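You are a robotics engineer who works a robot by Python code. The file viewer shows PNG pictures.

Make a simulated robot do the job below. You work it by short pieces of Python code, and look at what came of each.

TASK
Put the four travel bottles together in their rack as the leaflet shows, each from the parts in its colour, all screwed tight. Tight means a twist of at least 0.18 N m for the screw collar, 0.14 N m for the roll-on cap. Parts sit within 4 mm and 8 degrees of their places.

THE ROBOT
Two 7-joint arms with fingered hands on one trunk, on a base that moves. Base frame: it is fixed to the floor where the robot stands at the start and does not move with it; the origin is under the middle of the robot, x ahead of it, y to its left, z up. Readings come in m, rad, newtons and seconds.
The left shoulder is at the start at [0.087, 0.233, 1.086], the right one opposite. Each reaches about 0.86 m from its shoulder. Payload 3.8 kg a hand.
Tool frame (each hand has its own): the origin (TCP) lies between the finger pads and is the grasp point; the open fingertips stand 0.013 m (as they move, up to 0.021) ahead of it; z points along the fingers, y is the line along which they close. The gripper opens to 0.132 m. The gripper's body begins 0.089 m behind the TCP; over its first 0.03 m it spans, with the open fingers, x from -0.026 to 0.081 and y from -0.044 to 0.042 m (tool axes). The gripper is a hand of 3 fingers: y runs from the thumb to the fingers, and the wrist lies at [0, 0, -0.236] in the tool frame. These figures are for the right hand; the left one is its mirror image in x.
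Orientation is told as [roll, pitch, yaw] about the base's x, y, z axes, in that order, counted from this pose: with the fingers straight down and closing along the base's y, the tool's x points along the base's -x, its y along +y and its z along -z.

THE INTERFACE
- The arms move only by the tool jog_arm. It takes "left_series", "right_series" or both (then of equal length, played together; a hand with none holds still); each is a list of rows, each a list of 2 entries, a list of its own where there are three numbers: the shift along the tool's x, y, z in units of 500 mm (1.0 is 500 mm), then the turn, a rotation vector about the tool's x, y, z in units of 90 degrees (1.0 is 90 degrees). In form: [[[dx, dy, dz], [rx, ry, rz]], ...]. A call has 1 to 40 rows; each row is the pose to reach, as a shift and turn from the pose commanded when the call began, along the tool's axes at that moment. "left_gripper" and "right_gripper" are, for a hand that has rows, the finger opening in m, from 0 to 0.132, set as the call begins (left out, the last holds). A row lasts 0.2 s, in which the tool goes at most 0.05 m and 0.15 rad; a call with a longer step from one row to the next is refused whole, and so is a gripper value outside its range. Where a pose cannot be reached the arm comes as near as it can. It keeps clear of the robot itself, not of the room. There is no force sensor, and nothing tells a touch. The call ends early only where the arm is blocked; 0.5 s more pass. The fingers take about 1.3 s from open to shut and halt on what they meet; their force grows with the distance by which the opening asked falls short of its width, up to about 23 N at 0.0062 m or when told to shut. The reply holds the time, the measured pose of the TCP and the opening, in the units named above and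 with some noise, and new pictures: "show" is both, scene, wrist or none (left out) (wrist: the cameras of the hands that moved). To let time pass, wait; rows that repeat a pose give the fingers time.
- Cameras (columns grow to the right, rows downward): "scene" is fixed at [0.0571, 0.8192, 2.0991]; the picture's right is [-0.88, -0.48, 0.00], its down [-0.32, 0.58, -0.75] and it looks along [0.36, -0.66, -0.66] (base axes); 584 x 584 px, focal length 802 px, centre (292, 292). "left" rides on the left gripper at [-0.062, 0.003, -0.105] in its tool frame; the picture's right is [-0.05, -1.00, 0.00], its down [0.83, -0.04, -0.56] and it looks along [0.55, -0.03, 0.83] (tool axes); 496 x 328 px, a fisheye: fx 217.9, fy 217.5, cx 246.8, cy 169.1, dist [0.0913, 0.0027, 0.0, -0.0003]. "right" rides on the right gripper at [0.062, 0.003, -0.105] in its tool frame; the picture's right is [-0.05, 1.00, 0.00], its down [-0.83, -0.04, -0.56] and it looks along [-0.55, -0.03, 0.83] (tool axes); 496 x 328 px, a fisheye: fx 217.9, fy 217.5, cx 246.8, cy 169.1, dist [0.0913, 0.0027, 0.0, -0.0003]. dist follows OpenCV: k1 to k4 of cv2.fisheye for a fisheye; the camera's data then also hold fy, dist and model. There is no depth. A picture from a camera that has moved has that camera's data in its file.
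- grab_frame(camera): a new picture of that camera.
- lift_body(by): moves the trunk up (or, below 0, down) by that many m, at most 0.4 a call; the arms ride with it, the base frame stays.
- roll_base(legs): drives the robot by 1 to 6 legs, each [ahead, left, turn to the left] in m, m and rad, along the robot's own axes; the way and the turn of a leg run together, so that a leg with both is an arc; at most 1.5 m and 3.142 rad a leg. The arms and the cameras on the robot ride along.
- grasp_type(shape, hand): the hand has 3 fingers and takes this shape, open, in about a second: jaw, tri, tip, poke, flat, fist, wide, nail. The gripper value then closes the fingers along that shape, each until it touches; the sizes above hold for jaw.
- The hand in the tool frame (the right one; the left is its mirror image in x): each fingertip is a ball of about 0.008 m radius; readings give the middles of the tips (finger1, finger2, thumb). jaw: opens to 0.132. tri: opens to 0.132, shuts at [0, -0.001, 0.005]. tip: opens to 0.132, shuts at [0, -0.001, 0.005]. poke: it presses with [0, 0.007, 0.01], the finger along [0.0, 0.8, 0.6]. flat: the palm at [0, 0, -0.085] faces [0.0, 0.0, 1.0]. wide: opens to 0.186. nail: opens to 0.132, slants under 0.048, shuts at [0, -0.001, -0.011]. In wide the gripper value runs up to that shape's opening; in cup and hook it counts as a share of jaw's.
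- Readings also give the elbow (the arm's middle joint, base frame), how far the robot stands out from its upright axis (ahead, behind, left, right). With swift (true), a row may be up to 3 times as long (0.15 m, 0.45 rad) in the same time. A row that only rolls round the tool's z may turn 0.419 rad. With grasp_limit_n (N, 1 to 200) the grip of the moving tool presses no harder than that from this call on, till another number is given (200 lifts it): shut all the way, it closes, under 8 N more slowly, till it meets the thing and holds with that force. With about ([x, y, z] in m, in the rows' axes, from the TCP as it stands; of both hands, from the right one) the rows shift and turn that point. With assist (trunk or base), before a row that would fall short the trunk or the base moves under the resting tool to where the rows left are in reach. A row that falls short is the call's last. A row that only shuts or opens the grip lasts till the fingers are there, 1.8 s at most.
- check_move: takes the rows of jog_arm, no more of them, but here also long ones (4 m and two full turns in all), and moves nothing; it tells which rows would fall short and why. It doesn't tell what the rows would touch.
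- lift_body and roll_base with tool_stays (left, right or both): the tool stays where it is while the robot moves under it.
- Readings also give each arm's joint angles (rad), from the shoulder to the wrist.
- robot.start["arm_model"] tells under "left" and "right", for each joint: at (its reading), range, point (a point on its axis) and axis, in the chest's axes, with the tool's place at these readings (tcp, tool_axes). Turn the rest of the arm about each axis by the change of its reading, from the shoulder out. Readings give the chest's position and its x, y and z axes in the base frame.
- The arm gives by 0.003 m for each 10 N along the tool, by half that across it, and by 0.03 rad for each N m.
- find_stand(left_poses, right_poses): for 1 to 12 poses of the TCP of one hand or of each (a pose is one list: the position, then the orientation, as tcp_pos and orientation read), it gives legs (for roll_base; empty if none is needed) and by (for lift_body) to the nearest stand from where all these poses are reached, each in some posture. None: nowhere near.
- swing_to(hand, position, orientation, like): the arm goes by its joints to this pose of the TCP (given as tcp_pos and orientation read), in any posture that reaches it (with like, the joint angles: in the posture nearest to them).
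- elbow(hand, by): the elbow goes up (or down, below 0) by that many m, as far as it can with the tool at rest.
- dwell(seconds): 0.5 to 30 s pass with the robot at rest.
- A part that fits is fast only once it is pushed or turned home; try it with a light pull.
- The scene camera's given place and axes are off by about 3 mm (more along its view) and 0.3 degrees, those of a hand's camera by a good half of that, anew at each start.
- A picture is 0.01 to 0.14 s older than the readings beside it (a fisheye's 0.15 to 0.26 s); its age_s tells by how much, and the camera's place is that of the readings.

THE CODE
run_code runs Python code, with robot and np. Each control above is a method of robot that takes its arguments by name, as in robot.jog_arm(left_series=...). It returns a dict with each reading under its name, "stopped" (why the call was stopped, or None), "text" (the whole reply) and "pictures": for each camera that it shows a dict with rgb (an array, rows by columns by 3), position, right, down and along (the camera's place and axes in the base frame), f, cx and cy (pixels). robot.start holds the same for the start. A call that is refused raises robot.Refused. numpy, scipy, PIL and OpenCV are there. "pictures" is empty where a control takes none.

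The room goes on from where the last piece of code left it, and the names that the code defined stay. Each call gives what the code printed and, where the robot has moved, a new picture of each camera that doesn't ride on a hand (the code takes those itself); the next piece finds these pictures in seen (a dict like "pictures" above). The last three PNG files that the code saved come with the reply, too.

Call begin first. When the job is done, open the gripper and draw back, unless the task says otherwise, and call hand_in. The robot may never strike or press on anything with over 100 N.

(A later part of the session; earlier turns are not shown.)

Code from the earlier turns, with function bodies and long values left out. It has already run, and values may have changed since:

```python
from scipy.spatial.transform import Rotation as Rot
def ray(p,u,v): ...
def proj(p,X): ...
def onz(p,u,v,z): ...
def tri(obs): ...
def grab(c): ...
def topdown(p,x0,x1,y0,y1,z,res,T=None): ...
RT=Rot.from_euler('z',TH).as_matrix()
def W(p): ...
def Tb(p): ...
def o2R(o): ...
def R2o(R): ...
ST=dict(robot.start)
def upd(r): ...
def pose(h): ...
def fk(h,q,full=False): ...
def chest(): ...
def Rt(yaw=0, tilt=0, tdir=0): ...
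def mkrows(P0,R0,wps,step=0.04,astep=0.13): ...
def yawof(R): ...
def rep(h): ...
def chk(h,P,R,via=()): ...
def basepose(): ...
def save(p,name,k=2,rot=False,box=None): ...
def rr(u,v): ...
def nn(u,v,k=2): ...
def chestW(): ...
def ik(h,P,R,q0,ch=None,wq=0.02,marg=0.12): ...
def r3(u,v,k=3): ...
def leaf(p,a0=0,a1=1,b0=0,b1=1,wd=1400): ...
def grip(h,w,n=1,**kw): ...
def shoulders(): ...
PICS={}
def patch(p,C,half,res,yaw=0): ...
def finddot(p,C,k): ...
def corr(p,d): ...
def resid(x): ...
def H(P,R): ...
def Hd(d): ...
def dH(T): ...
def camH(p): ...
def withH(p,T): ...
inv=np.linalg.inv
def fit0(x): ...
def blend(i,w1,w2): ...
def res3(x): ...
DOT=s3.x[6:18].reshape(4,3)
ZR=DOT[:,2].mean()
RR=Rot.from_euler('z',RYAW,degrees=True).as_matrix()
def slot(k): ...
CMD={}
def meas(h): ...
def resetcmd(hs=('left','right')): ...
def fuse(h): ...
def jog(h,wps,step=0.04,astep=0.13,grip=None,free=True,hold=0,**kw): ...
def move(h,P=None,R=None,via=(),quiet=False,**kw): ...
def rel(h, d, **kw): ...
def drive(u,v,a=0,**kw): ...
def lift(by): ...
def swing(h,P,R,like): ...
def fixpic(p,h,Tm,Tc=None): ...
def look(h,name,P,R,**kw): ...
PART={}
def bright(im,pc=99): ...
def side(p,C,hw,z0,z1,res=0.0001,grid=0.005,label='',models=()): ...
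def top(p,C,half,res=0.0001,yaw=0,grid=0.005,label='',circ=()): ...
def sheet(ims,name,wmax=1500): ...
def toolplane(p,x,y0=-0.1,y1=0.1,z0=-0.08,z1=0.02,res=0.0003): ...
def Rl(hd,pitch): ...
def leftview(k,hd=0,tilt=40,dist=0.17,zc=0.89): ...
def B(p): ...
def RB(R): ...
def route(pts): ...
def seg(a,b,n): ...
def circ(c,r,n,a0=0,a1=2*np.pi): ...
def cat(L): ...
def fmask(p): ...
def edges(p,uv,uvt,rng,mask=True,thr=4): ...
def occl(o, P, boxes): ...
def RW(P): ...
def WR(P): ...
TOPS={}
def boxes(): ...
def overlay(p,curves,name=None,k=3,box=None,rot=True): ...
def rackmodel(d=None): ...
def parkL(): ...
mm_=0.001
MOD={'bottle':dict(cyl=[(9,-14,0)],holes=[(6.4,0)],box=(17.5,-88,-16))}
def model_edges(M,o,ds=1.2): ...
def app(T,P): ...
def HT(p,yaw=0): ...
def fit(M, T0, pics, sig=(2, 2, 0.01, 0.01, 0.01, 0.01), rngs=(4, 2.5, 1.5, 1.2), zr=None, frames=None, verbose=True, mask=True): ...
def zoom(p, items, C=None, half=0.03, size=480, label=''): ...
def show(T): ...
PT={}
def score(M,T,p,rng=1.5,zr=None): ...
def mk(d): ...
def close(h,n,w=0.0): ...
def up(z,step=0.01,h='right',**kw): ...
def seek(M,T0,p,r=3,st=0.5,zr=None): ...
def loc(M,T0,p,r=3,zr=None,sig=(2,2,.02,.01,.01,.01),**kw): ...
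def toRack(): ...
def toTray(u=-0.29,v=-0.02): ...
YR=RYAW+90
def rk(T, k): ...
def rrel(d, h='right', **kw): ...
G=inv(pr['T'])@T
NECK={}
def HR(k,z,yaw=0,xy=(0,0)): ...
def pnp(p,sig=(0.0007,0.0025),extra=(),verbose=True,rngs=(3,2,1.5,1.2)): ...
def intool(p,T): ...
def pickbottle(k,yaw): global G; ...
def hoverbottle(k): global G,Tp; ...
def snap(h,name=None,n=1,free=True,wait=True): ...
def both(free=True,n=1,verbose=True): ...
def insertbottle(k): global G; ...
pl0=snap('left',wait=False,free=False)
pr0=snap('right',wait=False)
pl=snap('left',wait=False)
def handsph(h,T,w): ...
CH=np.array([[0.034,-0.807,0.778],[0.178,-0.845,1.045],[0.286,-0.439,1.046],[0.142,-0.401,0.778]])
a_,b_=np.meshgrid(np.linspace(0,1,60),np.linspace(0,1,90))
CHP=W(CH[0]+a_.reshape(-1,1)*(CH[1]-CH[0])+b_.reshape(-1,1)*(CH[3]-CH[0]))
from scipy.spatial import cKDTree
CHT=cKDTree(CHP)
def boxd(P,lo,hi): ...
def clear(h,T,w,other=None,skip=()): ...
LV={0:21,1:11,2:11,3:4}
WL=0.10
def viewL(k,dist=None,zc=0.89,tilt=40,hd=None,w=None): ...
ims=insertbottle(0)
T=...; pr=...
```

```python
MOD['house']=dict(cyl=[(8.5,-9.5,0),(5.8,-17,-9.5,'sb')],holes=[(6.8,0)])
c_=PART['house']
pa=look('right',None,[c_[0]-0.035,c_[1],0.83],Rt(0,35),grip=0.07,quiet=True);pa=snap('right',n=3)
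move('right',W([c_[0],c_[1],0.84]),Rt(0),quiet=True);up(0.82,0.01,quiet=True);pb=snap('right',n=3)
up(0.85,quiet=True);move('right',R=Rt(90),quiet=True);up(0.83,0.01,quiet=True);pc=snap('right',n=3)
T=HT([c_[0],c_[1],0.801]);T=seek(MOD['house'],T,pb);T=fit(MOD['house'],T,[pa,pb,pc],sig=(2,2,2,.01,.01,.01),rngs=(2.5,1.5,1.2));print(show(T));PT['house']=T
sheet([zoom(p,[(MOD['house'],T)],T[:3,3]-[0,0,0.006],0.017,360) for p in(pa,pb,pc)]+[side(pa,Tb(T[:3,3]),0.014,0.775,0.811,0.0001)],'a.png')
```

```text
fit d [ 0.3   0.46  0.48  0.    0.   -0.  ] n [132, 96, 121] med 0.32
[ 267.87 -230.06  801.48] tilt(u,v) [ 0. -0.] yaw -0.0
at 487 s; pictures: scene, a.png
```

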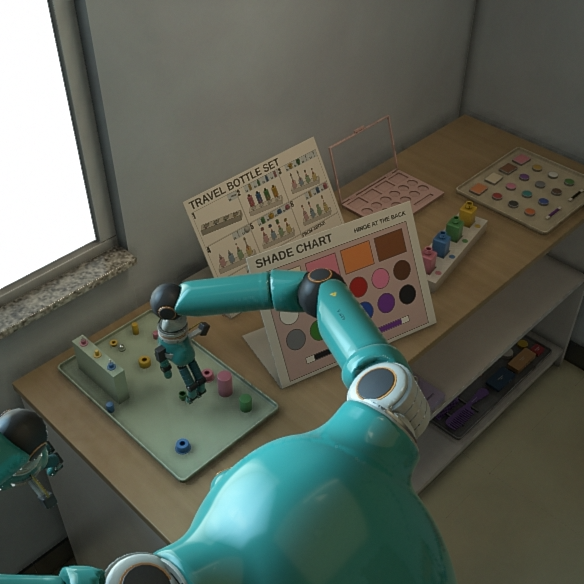

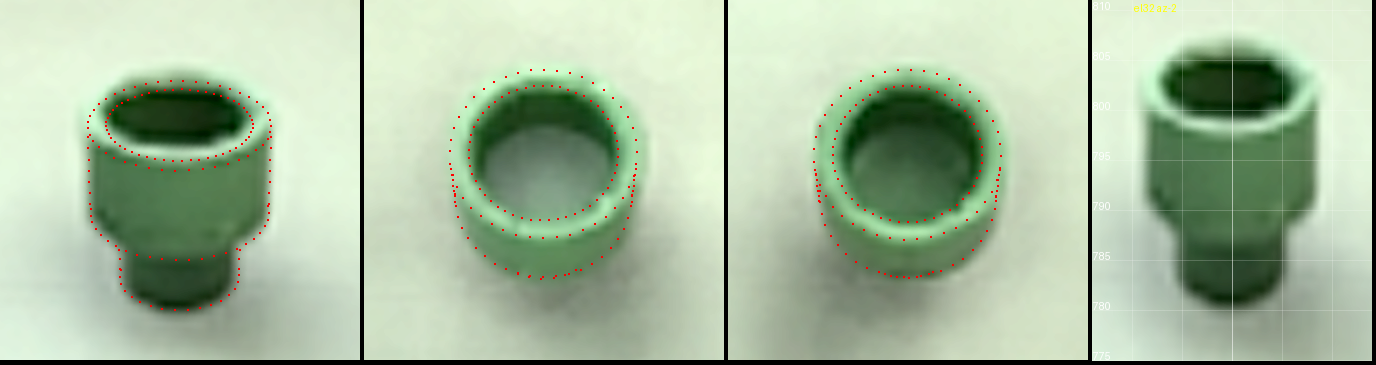

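```python
MOD['house']=dict(cyl=[(8.6,-11,0),(5.3,-19,-11,'sb')],holes=[(6.8,0)])
RF=8.3
def yoff(r): R=r+RF;return -0.5+(R-np.sqrt(max(R*R-144,0)))/2
def gwidth(r): R=r+RF;return (R+np.sqrt(max(R*R-144,0))-2*RF)*mm_
def pick(name,M,ztop,r,depth,yaw,N=12,hover=0.016,gap=0.014,liftz=0.9,zr=None,off=None,dry=False,seekr=3):
    # depth: fingertip centres this many mm below the model's origin
    global G
    c_=Tb(PT[name][:3,3]);R=Rt(yaw);o=np.array(off if off is not None else [0,yoff(r),0])*mm_
    def tcp(c_,z): return W([c_[0],c_[1],z])-R@o
    z0=max(CMD['right'][2,3],ztop+0.05)
    move('right',tcp(c_,z0),R,grip=gwidth(r)+gap,quiet=True)
    move('right',tcp(c_,ztop+hover+0.012),step=0.02,quiet=True)
    p2=snap('right',n=2);T=loc(M,HT([c_[0],c_[1],ztop]),p2,r=seekr,zr=zr);c_=Tb(T[:3,3]);print(show(T));PT[name]=T
    if dry:return [zoom(p2,[(M,T)],T[:3,3]-[0,0,0.006],0.025,360)]
    zg=ztop-depth*mm_+0.0045
    move('right',tcp(c_,zg+0.004),step=0.006,quiet=True)
    p3=snap('right',n=2);T3=loc(M,T,p3,r=2,zr=zr,verbose=False);it=intool(p3,T3);print('before',it)
    e=(it[:2]*mm_-o[:2]);assert np.linalg.norm(e)<0.003
    move('right',CMD['right'][:3,3]+R@[e[0],e[1],0]+[0,0,zg-p3['T'][2,3]],step=0.004,quiet=True)
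    p4=snap('right',n=2);T4=loc(M,T3,p4,r=1.5,zr=zr,verbose=False);print('at grasp',intool(p4,T4))
    close('right',N)
    up(zg+0.012,0.004,quiet=True)
    p5=snap('right',n=2);T5=loc(M,p5['T']@inv(p4['T'])@T4,p5,r=3,zr=zr,verbose=False);print('held',intool(p5,T5),ST['right_opening']);G=inv(p5['T'])@T5
    if liftz:up(liftz,0.02,quiet=True)
    return [zoom(p,[(M,T)],T[:3,3]-[0,0,0.006],0.025,360) for p,T in[(p4,T4),(p5,T5)]]
sheet(pick('house',MOD['house'],0.8025,8.6,4.5,90,N=12,liftz=None),'a.png')
```

```text
fit d [ 0.03  0.18  0.    0.    0.   -0.  ] n [121] med 0.3
[ 267.9  -229.88  802.5 ] tilt(u,v) [ 0. -0.] yaw -0.0
before [0.24 2.6  3.5 ]
at grasp [-0.77  2.04  0.03]
open 0.0078 [[0.0117, 0.0081, 0.0046], [-0.0119, 0.0109, 0.0049], [-0.0001, -0.0132, 0.0031]]
held [-1.19  1.9   0.03] 0.0078
at 495 s; pictures: scene, a.png
```

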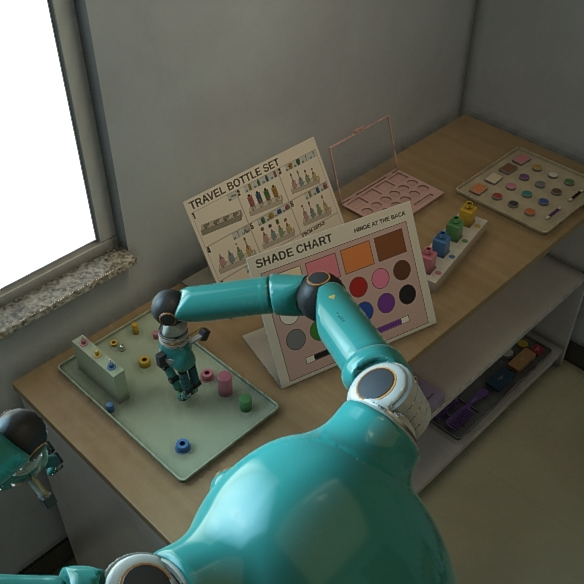

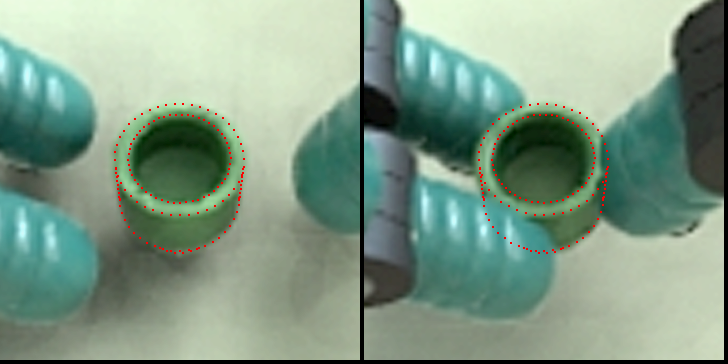

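```python
def over(k,zpart,yaw,z0=0.16):
    # bring part origin (G) above neck k at height zpart (mm over rack top)
    R=Rt(yaw);tgt=NECK[k][:3,3].copy();tgt[2]=ZR+zpart*mm_;P=tgt-R@G[:3,3]
    if np.linalg.norm((CMD['right'][:3,3]-P)[:2])>0.02:
        zz=max(P[2]+0.03,ZR+z0)
        move('right',np.r_[P[:2]+RT[:2,:2]@[-0.02,-0.03],max(zz,1.0)],R,quiet=True);move('right',np.r_[P[:2],zz],R,quiet=True)
    move('right',P,R,step=0.015,quiet=True)
def held(M,k,zpart,yaws=(11,101),zrL=None,zrR=None,sig=(1.5,1.5,1.5,4,4,.01),half=0.02,zc=-0.008):
    global G
    ps=[];Fs=[];zs=[]
    for y in yaws:
        over(k,zpart,y);pr,pl=both(n=2,verbose=False);ps+=[pr,pl];Fs+=[pr['T'],pr['T']];zs+=[zrR,zrL]
    G=inv(ps[-2]['T'])@seek(M,ps[-2]['T']@G,ps[-2],r=2,zr=zrR)
    G=fit(M,G,ps,sig=sig,frames=Fs,zr=zs,rngs=(2.5,1.5,1.2,1));T=Fs[-1]@G
    print('in tool',(G[:3,3]*1000).round(2),rk(T,k),'neck',rk(NECK[k],k))
    return [zoom(p,[(M,F@G)],app(F@G,np.array([0,0,zc])),half,360) for p,F in zip(ps,Fs)]
up(0.95,0.02,quiet=True)
toRack()
over(2,61.7+19+15,101);viewL(2)
sheet(held(MOD['house'],2,61.7+19+8),'a.png')
```

```text
base [-0.365 -0.923 -0.005]
fit d [-0.22 -0.69  0.39  0.64 -3.26  0.  ] n [48, 32, 59, 38] med 0.27
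in tool [-0.5   2.12 -0.36] xyz [-0.63  0.32 89.04] tilt [-3.1 -0.8] yaw -0.2 neck xyz [-0.24  0.58 61.6 ] tilt [ 0. -0.] yaw -0.0
at 528 s; pictures: scene, a.png
```

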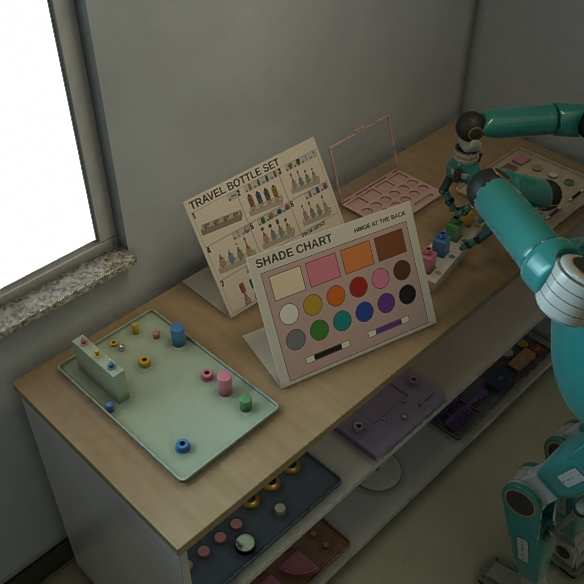

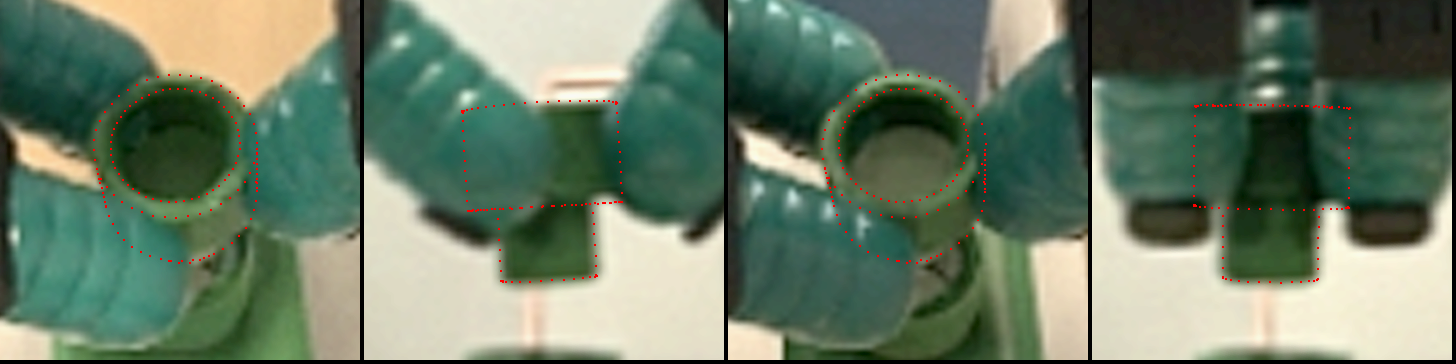

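```python
def upright(T):  # same place, axis vertical
    z=T[:3,2];ax=np.cross(z,[0,0,1.]);s=np.linalg.norm(ax)
    return H(T[:3,3],Rot.from_rotvec(ax/max(s,1e-12)*np.arcsin(s)).as_matrix()@T[:3,:3])
def track(M,zrL=None,zrR=None,sig=(1,1,1,1,1,.01),free=True,n=2):
    global G
    pr,pl=both(free=free,n=n,verbose=False)
    T=fit(M,pr['T']@G,[pr,pl],sig=sig,zr=[zrR,zrL],rngs=(2,1.5,1.2,1),verbose=False);G=inv(pr['T'])@T
    return T,pr,pl
def align(M,k,zpart,tipz,tol=0.35,level=True,its=4,axis=None,**kw):
    ax=(NECK[k] if axis is None else axis)[:3,3]
    for it in range(its):
        T,pr,pl=track(M,**kw);tip=app(T,np.array([0,0,tipz*mm_]));e=((tip-ax)@RT@RR)[:2]*1000
        tl=np.degrees(np.arccos(min(1,T[2,2])));z=(T[2,3]-ZR)*1000
        print('align tip err',e.round(2),'tilt',tl.round(2),'z',z.round(2))
        if np.hypot(*e)<tol and (tl<0.8 or not level) and abs(z-zpart)<1.2:break
        if it==its-1:break
        Tt=upright(T) if level and tl>0.5 else T.copy()
        Tt[:3,3]=np.r_[ax[:2]-(Tt[:2,2]*tipz*mm_),ZR+zpart*mm_ if abs(z-zpart)>0.8 else T[2,3]]
        C=Tt@inv(T)@CMD['right'];move('right',C[:3,3],C[:3,:3],step=0.004,quiet=True)
    return T,pr,pl
def lower(M,k,zs,stall=0.5,**kw):
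    # steps (mm) downward; prints part height; stops when it no longer follows
    zl=None
    for dz in zs:
        rrel([0,0,-dz],step=0.002,free=False,quiet=True)
        T,pr,pl=track(M,free=False,**kw);z=(T[2,3]-ZR)*1000
        print(f'-{dz}',rk(T,k),'G',(G[:3,3]*1000).round(1),'lag',round((pr['T'][2,3]-CMD['right'][2,3])*1000,1),round((ST['right_tcp_pos'][2]-CMD['right'][2,3])*1000,1))
        if zl is not None and zl-z<stall*dz:print('stalled');break
        zl=z
    return T,pr,pl
def views(M,T,pr,pl,zc=-0.008,half=0.02,size=360): return [zoom(p,[(M,T)],app(T,np.array([0,0,zc])),half,size) for p in(pr,pl)]
MOD['house']=dict(cyl=[(8.6,-10,0),(5.3,-19,-10,'sb')],holes=[(6.8,0)])
M=MOD['house']
T,pr,pl=align(M,2,61.7+19+2.5,-19,sig=(1,1,1,.3,.3,.01));ims=views(M,T,pr,pl,-0.014)
T,pr,pl=lower(M,2,[4,3,2,2,1.5,1.5,1.5],zrL=(-8,3),sig=(.7,.7,1,.2,.2,.01));ims+=views(M,T,pr,pl,-0.014)
sheet(ims,'a.png')
```

```text
align tip err [0.61 0.04] tilt 3.24 z 88.9
align tip err [ 0.24 -0.05] tilt 0.36 z 83.79
-4 xyz [-0.09  0.42 80.64] tilt [-0.44 -0.01] yaw 0.2 G [-0.8  2.2 -0.7] lag 1.1 0.2
-3 xyz [ 0.62 -0.07 79.06] tilt [-0.45 -0.01] yaw 0.2 G [-0.5  1.7 -1. ] lag 2.2 2.0
-2 xyz [ 0.16 -0.05 78.91] tilt [-0.68 -0.  ] yaw 0.2 G [-0.5  1.9 -1.4] lag 3.6 3.9
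stalled
at 533 s; pictures: scene, a.png
```

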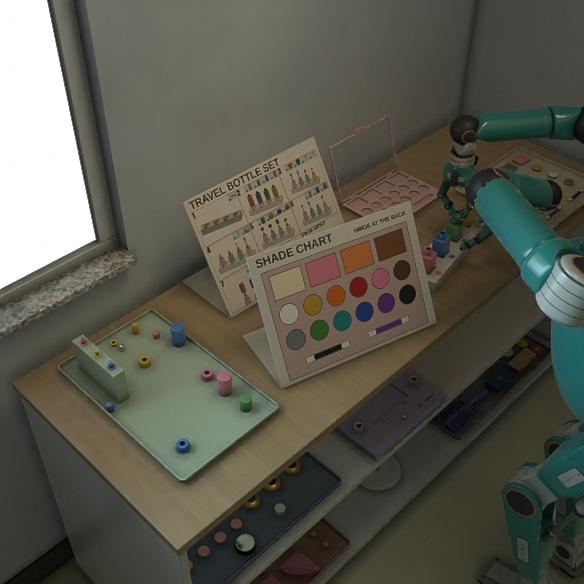

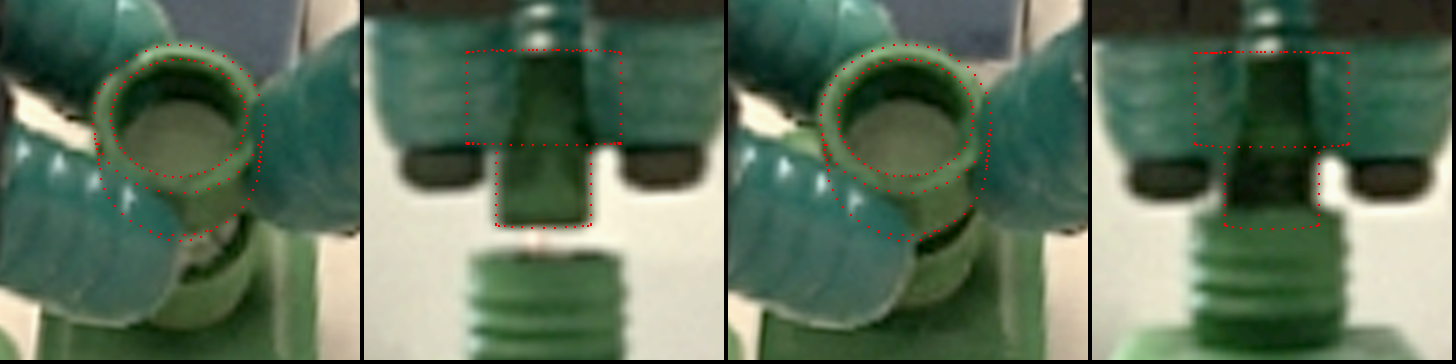

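```python
close('right',20)
T,pr,pl=lower(M,2,[0.01],zrL=(-8,3),sig=(.7,.7,1,.2,.2,.01))
T,pr,pl=lower(M,2,[1.5,1.5],stall=-9,zrL=(-8,3),sig=(.7,.7,1,.2,.2,.01))
sheet(views(M,T,pr,pl,-0.014,size=480),'a.png')
```

```text
open 0.008 [[0.0116, 0.0082, 0.0062], [-0.0119, 0.01, 0.0033], [0.0, -0.0122, 0.0038]]
-0.01 xyz [-0.01 -0.07 79.01] tilt [-0.7  0. ] yaw 0.2 G [-0.4  2.2 -1.7] lag 3.4 3.7
-1.5 xyz [ 0.52  0.08 78.4 ] tilt [-0.65  0.01] yaw 0.2 G [-0.4  2.1 -2.2] lag 3.8 3.8
-1.5 xyz [ 0.73 -0.06 78.17] tilt [-0.57 -0.06] yaw 0.2 G [-0.3  2.1 -2.5] lag 4.8 5.2
at 536 s; pictures: scene, a.png
```

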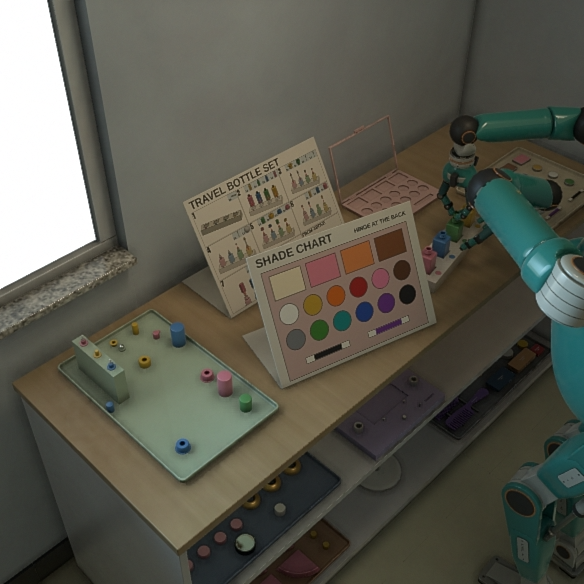

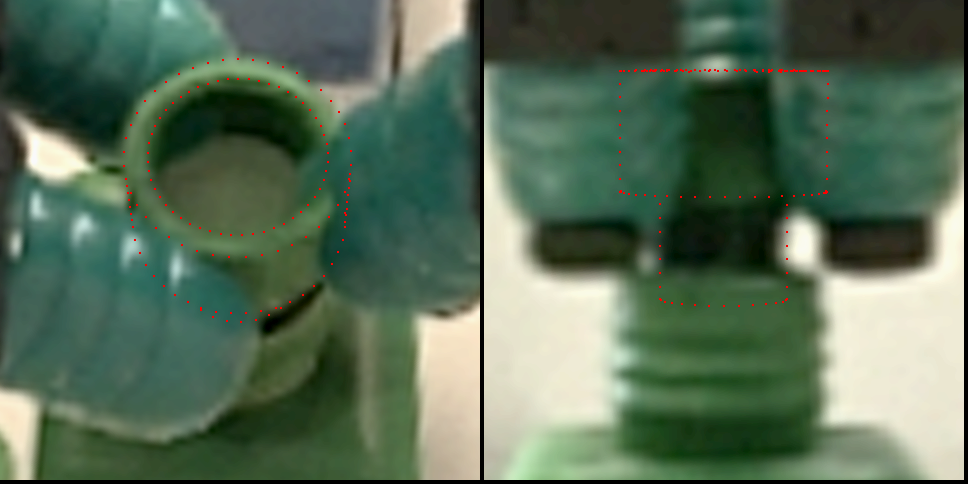

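```python
rrel([0,0,3.5],step=0.002,free=False,quiet=True)
grip('right',0.03,3)
up(ZR+0.125,0.008,quiet=True,free=False);move('right',R=Rt(101),quiet=True)
pr,pl=both(n=2)
T=fit(M,HR(2,78.5),[pr,pl],sig=(1,1,2,4,4,.01),zr=[(-12,3),(-15,3)],rngs=(2.5,1.5,1.2,1));print(rk(T,2))
sheet(views(M,T,pr,pl,-0.014,size=480),'a.png')
upd(robot.grasp_type(shape='poke',hand='right'));print(ST['right_fingertips'],ST['right_opening'])
```

```text
pnp right [ 0.2 -0.1 -0.4  0.   1.1 -0. ] n 133 med 0.1
pnp left [ 0.2  0.5 -0.3  0.   0.6 -2.2] n 177 med 0.15
fit d [ 0.23  0.16 -0.8  -0.06 -0.85 -0.  ] n [120, 146] med 0.17
xyz [ 0.23  0.16 77.7 ] tilt [-0.85  0.06] yaw 0.0
[[0.0119, 0.0144, -0.017], [-0.0125, 0.0159, -0.0178], [-0.0003, 0.0258, -0.0134]] 0.0001
at 543 s; pictures: scene, a.png
```

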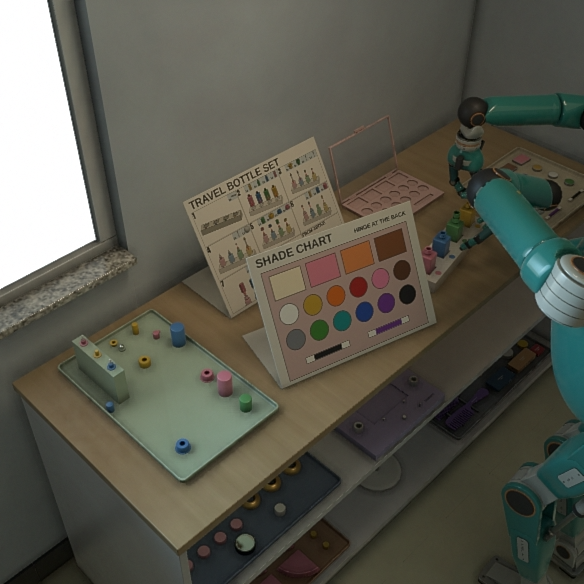

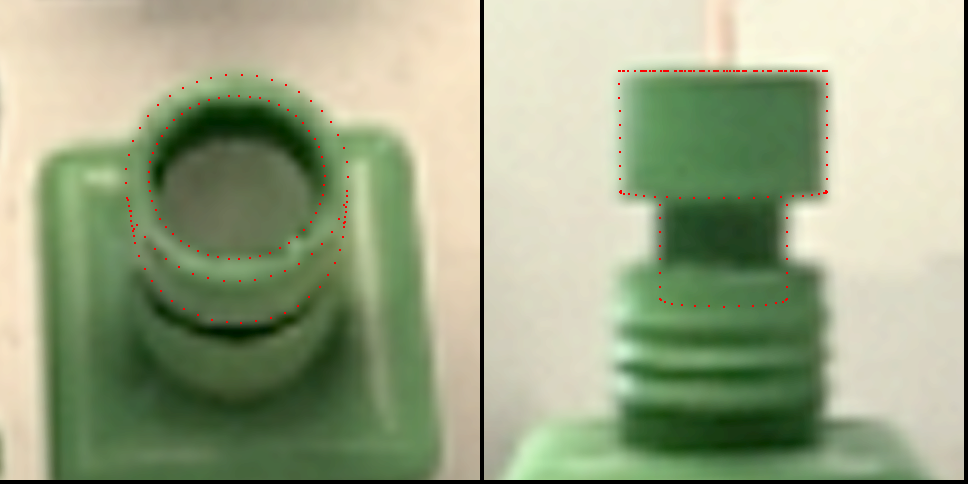

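```python
move('right',RW([0,-0.039,0.115]),Rt(11),quiet=True)
ims=[]
pl=snap('left');print(ST['right_fingertips']);ims.append(zoom(pl,[(np.array([[0,0.007,0.01],[0,0,0]]),CMD['right'])],app(CMD['right'],np.array([0,0,-0.015])),0.06,480))
grip('right',0,3);pl=snap('left');print(ST['right_fingertips']);ims.append(zoom(pl,[(np.array([[0,0.007,0.01],[0,0,0]]),CMD['right'])],app(CMD['right'],np.array([0,0,-0.015])),0.06,480))
upd(robot.grasp_type(shape='jaw',hand='right'));grip('right',0,3,grasp_limit_n=200);pl=snap('left');print(ST['right_fingertips']);ims.append(zoom(pl,[(np.array([[0,0.007,0.01],[0,0,0]]),CMD['right'])],app(CMD['right'],np.array([0,0,-0.015])),0.06,480))
sheet(ims,'a.png')
```

```text
[[0.0113, 0.0172, -0.0198], [-0.0126, 0.017, -0.0202], [0.0004, 0.0285, -0.0167]]
[[0.0113, 0.0172, -0.0198], [-0.0126, 0.017, -0.0202], [0.0004, 0.0285, -0.0167]]
[[0.0115, 0.0012, 0.0031], [-0.012, 0.0012, 0.0043], [0.0004, -0.0022, 0.0026]]
at 555 s; pictures: scene, a.png
```

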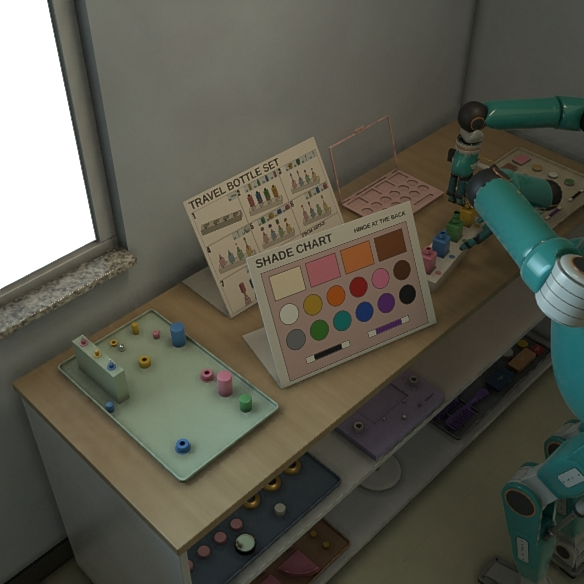

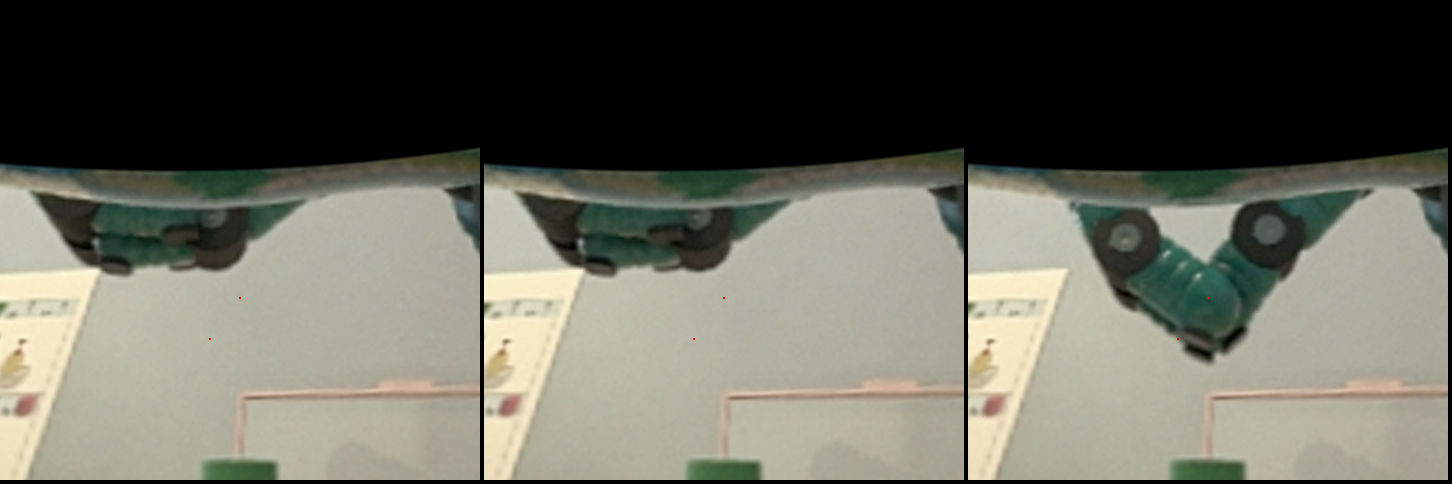

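```python
grip('right',0.03,3)
print(ST['right_fingertips'])
TH0=np.array([0,-0.023,0.004])
def thumbover(k,ztop,gap,yaw,fwd=0.0):
    R=Rt(yaw);tgt=NECK[k][:3,3].copy();tgt[2]=ZR+(ztop+gap+10.2)*mm_
    move('right',tgt-R@(TH0-[0,fwd*mm_,0]),R,step=0.01,quiet=True)
NECK[2]=HR(2,61.7,0,(0.1,0.2))
thumbover(2,77.7,3,11)
pr,pl=both(n=2)
ball=dict(sph=(8.3,0))
def thumbT(pr): return pr['T']@Hd(np.r_[TH0,0,0,0])
print(rk(thumbT(pr),2))
sheet([zoom(p,[(M,HR(2,77.7,0,(0.2,0.2))),(ball,thumbT(pr))],HR(2,82)[:3,3],0.025,500) for p in(pr,pl)],'a.png')
```

```text
[[0.0121, 0.0233, 0.0059], [-0.0119, 0.0222, 0.0054], [-0.0003, -0.0243, 0.0036]]
pnp right [ 0.2 -0.2 -0.6  1.  -0.1  0.3] n 126 med 0.1
pnp left [-0.   0.4 -0.3 -0.   0.7 -1.7] n 178 med 0.16
xyz [-0.17  0.71 91.23] tilt [-0.07 -0.  ] yaw 179.9
at 558 s; pictures: scene, a.png
```

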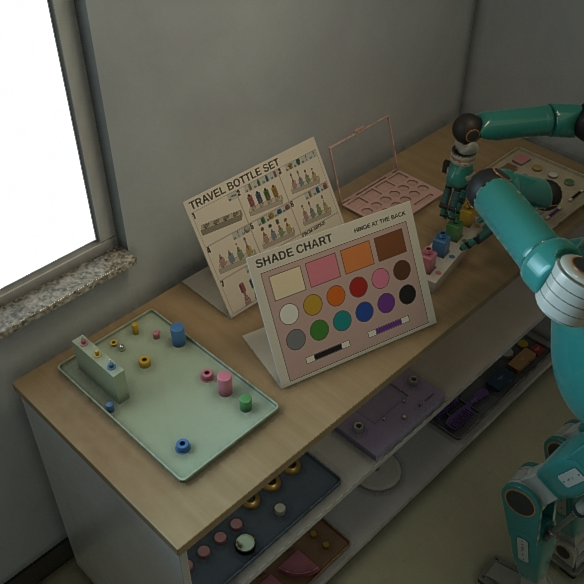

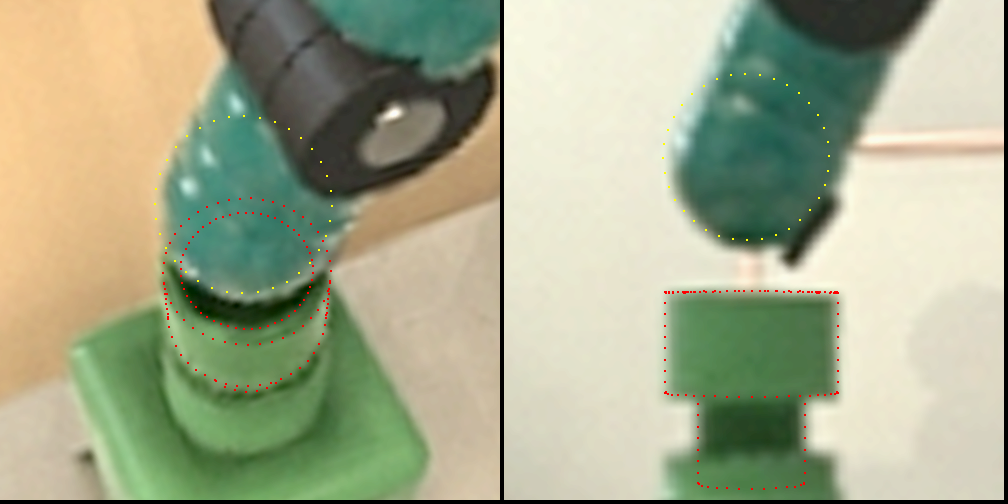

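```python
TH0=np.array([0,-0.0237,0.0045])
def press(M,T,k,steps,zend,zrL,maxlag=9,extra=2):
    ex=0
    for dz in steps:
        rrel([0,0,-dz],step=0.002,free=False,quiet=True)
        pr,pl=both(free=False,verbose=False)
        cands=[T@Hd([0,0,-d*mm_,0,0,0]) for d in np.arange(-0.5,8,0.5) if (T[2,3]-ZR)*1000-d>zend-1.5]
        T=cands[int(np.argmin([score(M,c,pl,zr=zrL) for c in cands]))]
        T=fit(M,T,[pl],sig=(.01,.5,.7,1,.01,.01),zr=zrL,rngs=(1.5,1.2),verbose=False)
        lag=(pr['T'][2,3]-CMD['right'][2,3])*1000;z=(T[2,3]-ZR)*1000
        print(f'-{dz}',rk(T,k),'lag',round(lag,1),'thumb',ST['right_fingertips'][2])
        if z<zend+0.6:
            ex+=1
            if ex>=extra:break
        if lag>maxlag:break
    return T,pr,pl
rrel([0.2,1.9,-4],step=0.002,quiet=True)
T,pr,pl=press(M,HR(2,77.7,0,(0.2,0.2)),2,[3]+[2]*8,71.7,(-13,-3))
sheet(views(M,T,pr,pl,-0.005,size=400),'a.png')
```

```text
-3 xyz [ 0.2   0.22 77.24] tilt [0.   0.28] yaw -0.0 lag 0.9 thumb [-0.0003, -0.0243, 0.0036]
-2 xyz [ 0.2   0.24 77.23] tilt [0.  0.5] yaw -0.0 lag 1.8 thumb [-0.0003, -0.0243, 0.0036]
-2 xyz [ 0.2   0.36 77.25] tilt [0.   0.47] yaw -0.0 lag 3.5 thumb [-0.0003, -0.0243, 0.0036]
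-2 xyz [ 0.2   0.45 77.17] tilt [0.   0.63] yaw -0.0 lag 4.9 thumb [0.0009, -0.0234, 0.0024]
-2 xyz [ 0.2   0.33 76.32] tilt [0.  0.4] yaw -0.0 lag 6.0 thumb [0.0003, -0.0237, 0.0035]
-2 xyz [ 0.2   0.12 76.08] tilt [0.   0.18] yaw -0.0 lag 7.3 thumb [0.0003, -0.0237, 0.0035]
-2 xyz [ 0.2   0.16 71.44] tilt [ 0.   -0.11] yaw -0.0 lag 5.8 thumb [0.0003, -0.0237, 0.0035]
-2 xyz [ 0.2   0.23 72.04] tilt [0.   0.12] yaw -0.0 lag 7.3 thumb [0.0003, -0.0237, 0.0035]
at 567 s; pictures: scene, a.png
```

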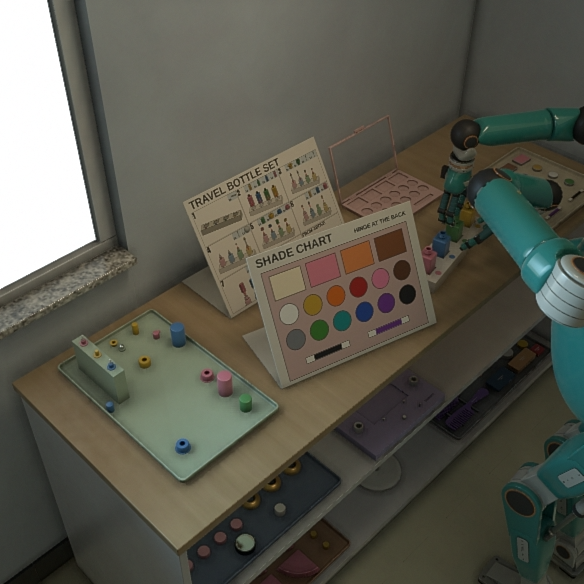

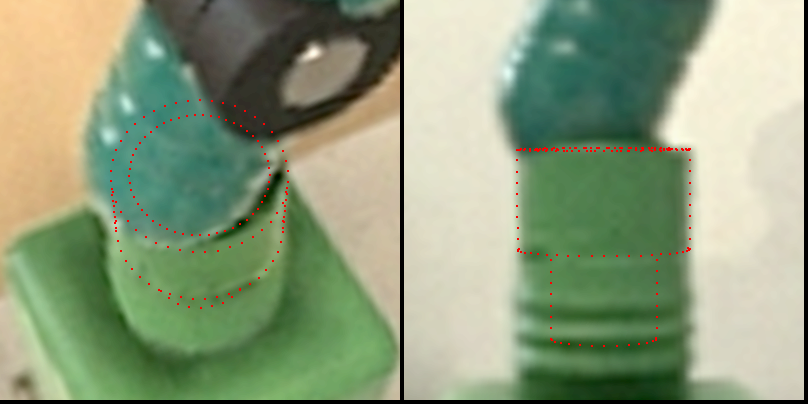

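```python
rrel([0,0,12],step=0.003,free=False,quiet=True);rrel([0,0,15],quiet=True)
move('right',RW([0,-0.039,0.115]),Rt(101),quiet=True)
pr,pl=both(n=2)
T=fit(M,HR(2,72),[pr,pl],sig=(1,1,2,2,2,.01),zr=[(-9,3),(-9,3)],rngs=(2.5,1.5,1.2,1));print(rk(T,2));HOUSE=T
sheet(views(M,T,pr,pl,-0.010,size=400),'a.png');TOPS[2]=0.072
up(0.99,0.03,quiet=True)
toTray()
c,C=chestW();u0,v0,a0=basepose()
def tryat(bu,bv,ba,targets):
    Rz=Rot.from_euler('z',np.radians(ba)-a0).as_matrix();ch=(W([bu,bv,0])+Rz@(c-W([u0,v0,0])),Rz@C)
    for P,y in targets:
        q,e,ea,el=ik('right',W(P),Rt(y),[1.6,1.0,-1.1,1.3,1.5,-1.6,-0.8-np.radians(y-ba)],ch);print((bu,bv,ba),P,y,q.round(2),round(e,4),el.round(2))
tg=[([0.507,-0.221,0.798],90),([0.507,-0.221,0.87],90),([0.477,-0.137,0.885],90),([0.477,-0.137,0.99],90)]
tryat(-0.29,-0.12,60,tg);tryat(0.0,0.32,0,tg);tryat(-0.05,0.30,-15,tg)
```

```text
pnp right [ 0.2  0.3  0.1 -1.   0.9 -0.1] n 143 med 0.1
pnp left [-0.1  0.1  0.   0.7  0.3 -1.9] n 174 med 0.15
fit d [ 0.3   0.1   0.14 -1.01  0.86 -0.  ] n [103, 114] med 0.1
xyz [ 0.3   0.1  72.14] tilt [0.86 1.01] yaw -0.0
base [-0.287 -0.016 -0.003]
(-0.29, -0.12, 60) [0.507, -0.221, 0.798] 90 [ 0.68  1.68 -1.14  0.95  2.16 -1.06 -2.75] 0.0 [ 0.25 -0.3   1.17]
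(-0.29, -0.12, 60) [0.507, -0.221, 0.87] 90 [ 0.97  1.82 -1.41  1.04  2.2  -1.14 -2.75] 0.0 [ 0.24 -0.31  1.22]
(-0.29, -0.12, 60) [0.477, -0.137, 0.885] 90 [ 1.11  1.81 -1.35  1.24  2.   -1.19 -2.45] 0.0 [ 0.24 -0.3   1.22]
(-0.29, -0.12, 60) [0.477, -0.137, 0.99] 90 [ 1.35  1.9  -1.32  1.23  1.94 -1.46 -2.44] 0.0 [ 0.23 -0.31  1.25]
(0.0, 0.32, 0) [0.507, -0.221, 0.798] 90 [ 1.15  1.42 -1.21  1.33  1.58 -1.18 -2.88] 0.025 [ 0.21 -0.2   1.14]
(0.0, 0.32, 0) [0.507, -0.221, 0.87] 90 [ 1.16  1.48 -1.04  1.39  1.58 -1.36 -2.88] 0.0253 [ 0.2  -0.21  1.16]
(0.0, 0.32, 0) [0.477, -0.137, 0.885] 90 [ 1.25  1.53 -1.14  1.58  1.66 -1.36 -2.79] 0.0 [ 0.19 -0.21  1.18]
(0.0, 0.32, 0) [0.477, -0.137, 0.99] 90 [ 1.42  1.59 -1.06  1.57  1.74 -1.59 -2.8 ] 0.0 [ 0.19 -0.21  1.21]
(-0.05, 0.3, -15) [0.507, -0.221, 0.798] 90 [ 1.53  0.93 -1.49  1.01  1.57 -1.18 -2.88] 0.0483 [ 0.17 -0.17  1.13]
(-0.05, 0.3, -15) [0.507, -0.221, 0.87] 90 [ 1.6   0.99 -1.41  1.06  1.57 -1.32 -2.88] 0.0466 [ 0.16 -0.18  1.16]
(-0.05, 0.3, -15) [0.477, -0.137, 0.885] 90 [ 1.58  0.94 -1.29  1.1   1.57 -1.46 -2.88] 0.0087 [ 0.17 -0.17  1.15]
(-0.05, 0.3, -15) [0.477, -0.137, 0.99] 90 [ 1.7   0.98 -1.16  1.1   1.57 -1.67 -2.88] 0.0101 [ 0.17 -0.17  1.19]
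at 593 s; pictures: scene, a.png
```

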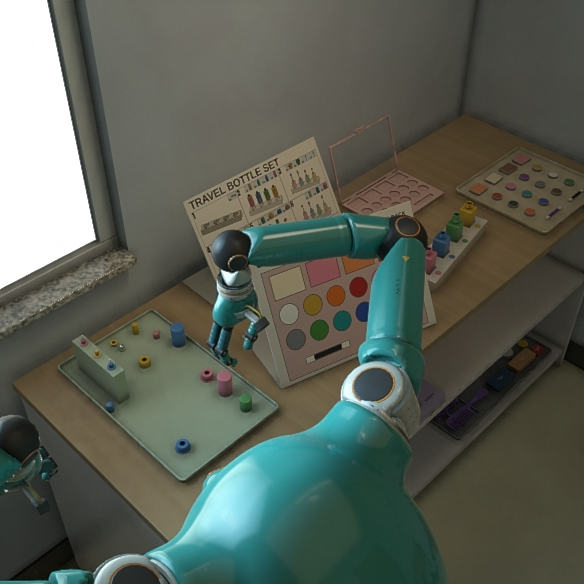

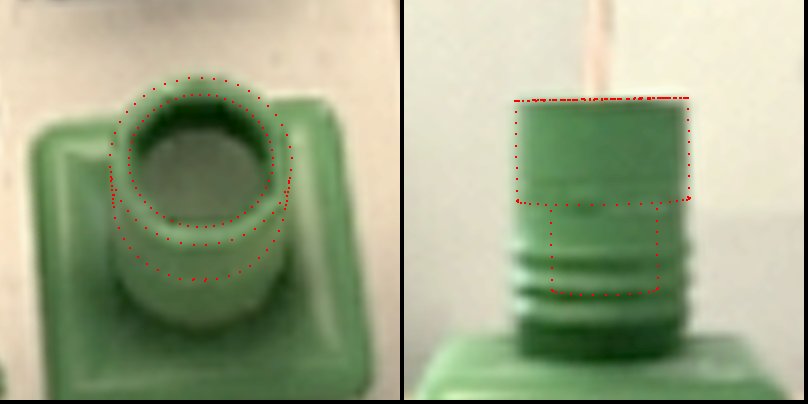

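```python
print('sill top corner',[np.round(Tb(tri([(PICS[n],*r3(a,b)) for n,a,b in [('t2',1006,377),('t3',981,212),('t1',909,72),('t7',896,68)]])[0]),3)])
print('sill low corner',Tb(tri([(PICS[n],*r3(a,b)) for n,a,b in [('t2',1003,409),('t3',978,257),('t1',908,98),('t7',896,96)]])[0]))
print('sill back',Tb(tri([(PICS[n],*r3(a,b)) for n,a,b in [('t2',966,319),('t3',934,169)]])[0]))
print('tray far corner',Tb(tri([(PICS[n],*r3(a,b)) for n,a,b in [('t2',967,636),('t3',941,522),('t4',985,311),('t1',886,259)]])[0]))
TRAY={'Cblue':(16,.800),'Cpink':(16,.800),'Cyel':(13.5,.801),'capG':(13.5,.813),'Opink':(16,.832),'Oblue':(16,.836),'wiper':(9,.795),'ball':(8,.80),'bulb':(7,.815),'Hpink':(12,.80),'Hblue':(8,.806),'PblueTip':(6,.896),'PyelTip':(5,.887),'PpinkTip':(6,.896)}
for k,(r,z) in TRAY.items():PT[k]=HT([*PART[k][:2],z])
def cleartray(T,w,skip=()):
    P,r=handsph('right',T,w);Q=Tb(P)
    out={'stand':(boxd(Q,[.353,-.152,.7],[.503,-.124,.872])-r).min(),'sill':(boxd(Q,[.555,-.36,.92],[.7,1,.95])-r).min(),'wall':(.59-Q[:,0]-r).min(),'chart':(CHT.query(P)[0]-r).min(),
     'rim':min((boxd(Q,lo,hi)-r).min() for lo,hi in[([.547,-.36,.7],[.556,-.09,.796]),([.11,-.097,.7],[.556,-.088,.796]),([.11,-.36,.7],[.556,-.351,.796]),([.108,-.36,.7],[.116,-.09,.796])])}
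    for k,(rr_,z) in TRAY.items():
        if k in skip:continue
        c_=Tb(PT[k][:3,3]);d=np.hypot(np.maximum(np.hypot(*(Q[:,:2]-c_[:2]).T)-rr_*mm_,0),np.maximum(Q[:,2]-z,0));out[k]=(d-r).min()
    return {k:int(round(v*1000)) for k,v in sorted(out.items(),key=lambda x:x[1])[:3]}
def bestyaw(name,r,zg,yaws,gap=0.014):
    for y in yaws:
        R=Rt(y);c_=Tb(PT[name][:3,3]);print(name,y,cleartray(H(W([c_[0],c_[1],zg])-R@[0,yoff(r)*mm_,0],R),gwidth(r)+gap,[name]))
bestyaw('wiper',9,0.799,range(-45,91,15))
bestyaw('PpinkTip',5.25,0.886,[0,45,90]);bestyaw('PblueTip',5.25,0.886,[0,45,90])
```

```text
sill top corner [array([ 0.581, -0.359,  0.924])]
sill low corner [ 0.5881 -0.364   0.9014]
sill back [ 0.6392 -0.3582  0.9261]
tray far corner [ 0.5324 -0.3495  0.7981]
wiper -45 {'ball': -1, 'sill': 5, 'rim': 5}
wiper -30 {'ball': 5, 'rim': 8, 'sill': 9}
wiper -15 {'bulb': 5, 'stand': 7, 'ball': 11}
wiper 0 {'bulb': 3, 'stand': 8, 'ball': 13}
wiper 15 {'stand': 7, 'ball': 7, 'bulb': 8}
wiper 30 {'ball': 1, 'sill': 7, 'stand': 8}
wiper 45 {'ball': -5, 'sill': 2, 'rim': 11}
wiper 60 {'ball': -9, 'sill': -1, 'rim': 6}
wiper 75 {'ball': -9, 'sill': -4, 'rim': 4}
wiper 90 {'ball': -9, 'sill': -4, 'rim': 3}
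PpinkTip 0 {'stand': 1, 'PyelTip': 26, 'sill': 54}
PpinkTip 45 {'stand': 0, 'PyelTip': 12, 'sill': 31}
PpinkTip 90 {'stand': 0, 'PyelTip': 14, 'sill': 17}
PblueTip 0 {'stand': 1, 'PyelTip': 26, 'Hblue': 68}
PblueTip 45 {'stand': 0, 'PyelTip': 21, 'PpinkTip': 60}
PblueTip 90 {'stand': 0, 'PyelTip': 7, 'PpinkTip': 40}
at 593 s; pictures: none, as the robot has not moved
```

```python
route([(-0.42,-0.10,0),(-0.42,-0.10,60),(-0.29,-0.10,60)])
print(ST['stands out']);rep('right')
c_=PART['wiper']
move('right',W([0.35,-0.23,0.96]),Rt(0),grip=0.05)
move('right',W([0.465,-0.235,0.90]),Rt(0,25));move('right',W([0.47,-0.235,0.835]),Rt(0,25),step=0.02);pa=snap('right',n=3)
move('right',W([0.49,-0.225,0.86]),Rt(0),quiet=True);move('right',W([0.505,-0.222,0.835]),Rt(0),step=0.02);pb=snap('right',n=3)
MOD['wiper']=dict(cyl=[(9,-1.5,0),(5.3,-10,-1.5,'sb')],holes=[(3.3,0)])
T=seek(MOD['wiper'],PT['wiper'],pb);T=fit(MOD['wiper'],T,[pa,pb],sig=(2,2,2,.01,.01,.01),rngs=(2.5,1.5,1.2));print(show(T))
sheet([zoom(p,[(MOD['wiper'],T)],T[:3,3]-[0,0,0.004],0.015,360) for p in(pa,pb)]+[side(pa,Tb(T[:3,3]),0.014,0.772,0.808,0.0001),side(pa,PART['ball'],0.014,0.772,0.808,0.0001),overlay(pa,[],k=2)],'a.png',1300)
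```

```text
base [-0.284 -0.1    1.05 ]
[0.441, 0.28, 0.566, 0.561]
right T [0.1175 0.1205 1.0296] rpy [ 0.1 -0.2 60.3] open 0.0305 q [1.686, 1.431, -1.086, 2.128, 1.85, -1.648, -0.459] elb [ 0.26  -0.141  1.232]
right T [ 0.3493 -0.2306  0.9611] rpy [0.1 0.  0.2] open 0.0503 q [1.349, 2.414, -1.6, 1.894, 1.986, -1.155, -0.827] elb [ 0.127 -0.396  1.306]
right T [ 0.464  -0.2349  0.9009] rpy [  0.1 -25.   -0.1] open 0.0503 q [1.234, 2.255, -1.751, 1.827, 1.487, -0.602, -0.478] elb [ 0.169 -0.369  1.294]
right T [ 0.4702 -0.2358  0.835 ] rpy [  0.1 -25.   -0.1] open 0.0503 q [1.164, 2.101, -1.852, 1.752, 1.333, -0.436, -0.279] elb [ 0.198 -0.342  1.272]
right T [ 0.5063 -0.2214  0.8356] rpy [ 0.   0.  -0.1] open 0.0503 q [1.199, 1.791, -1.827, 1.025, 2.368, -1.007, -1.281] elb [ 0.246 -0.276  1.211]
fit d [ 1.44  0.37 -2.66  0.    0.    0.  ] n [96, 85] med 0.29
[ 509.32 -220.31  792.34] tilt(u,v) [ 0. -0.] yaw 0.0
at 608 s; pictures: scene, a.png
```

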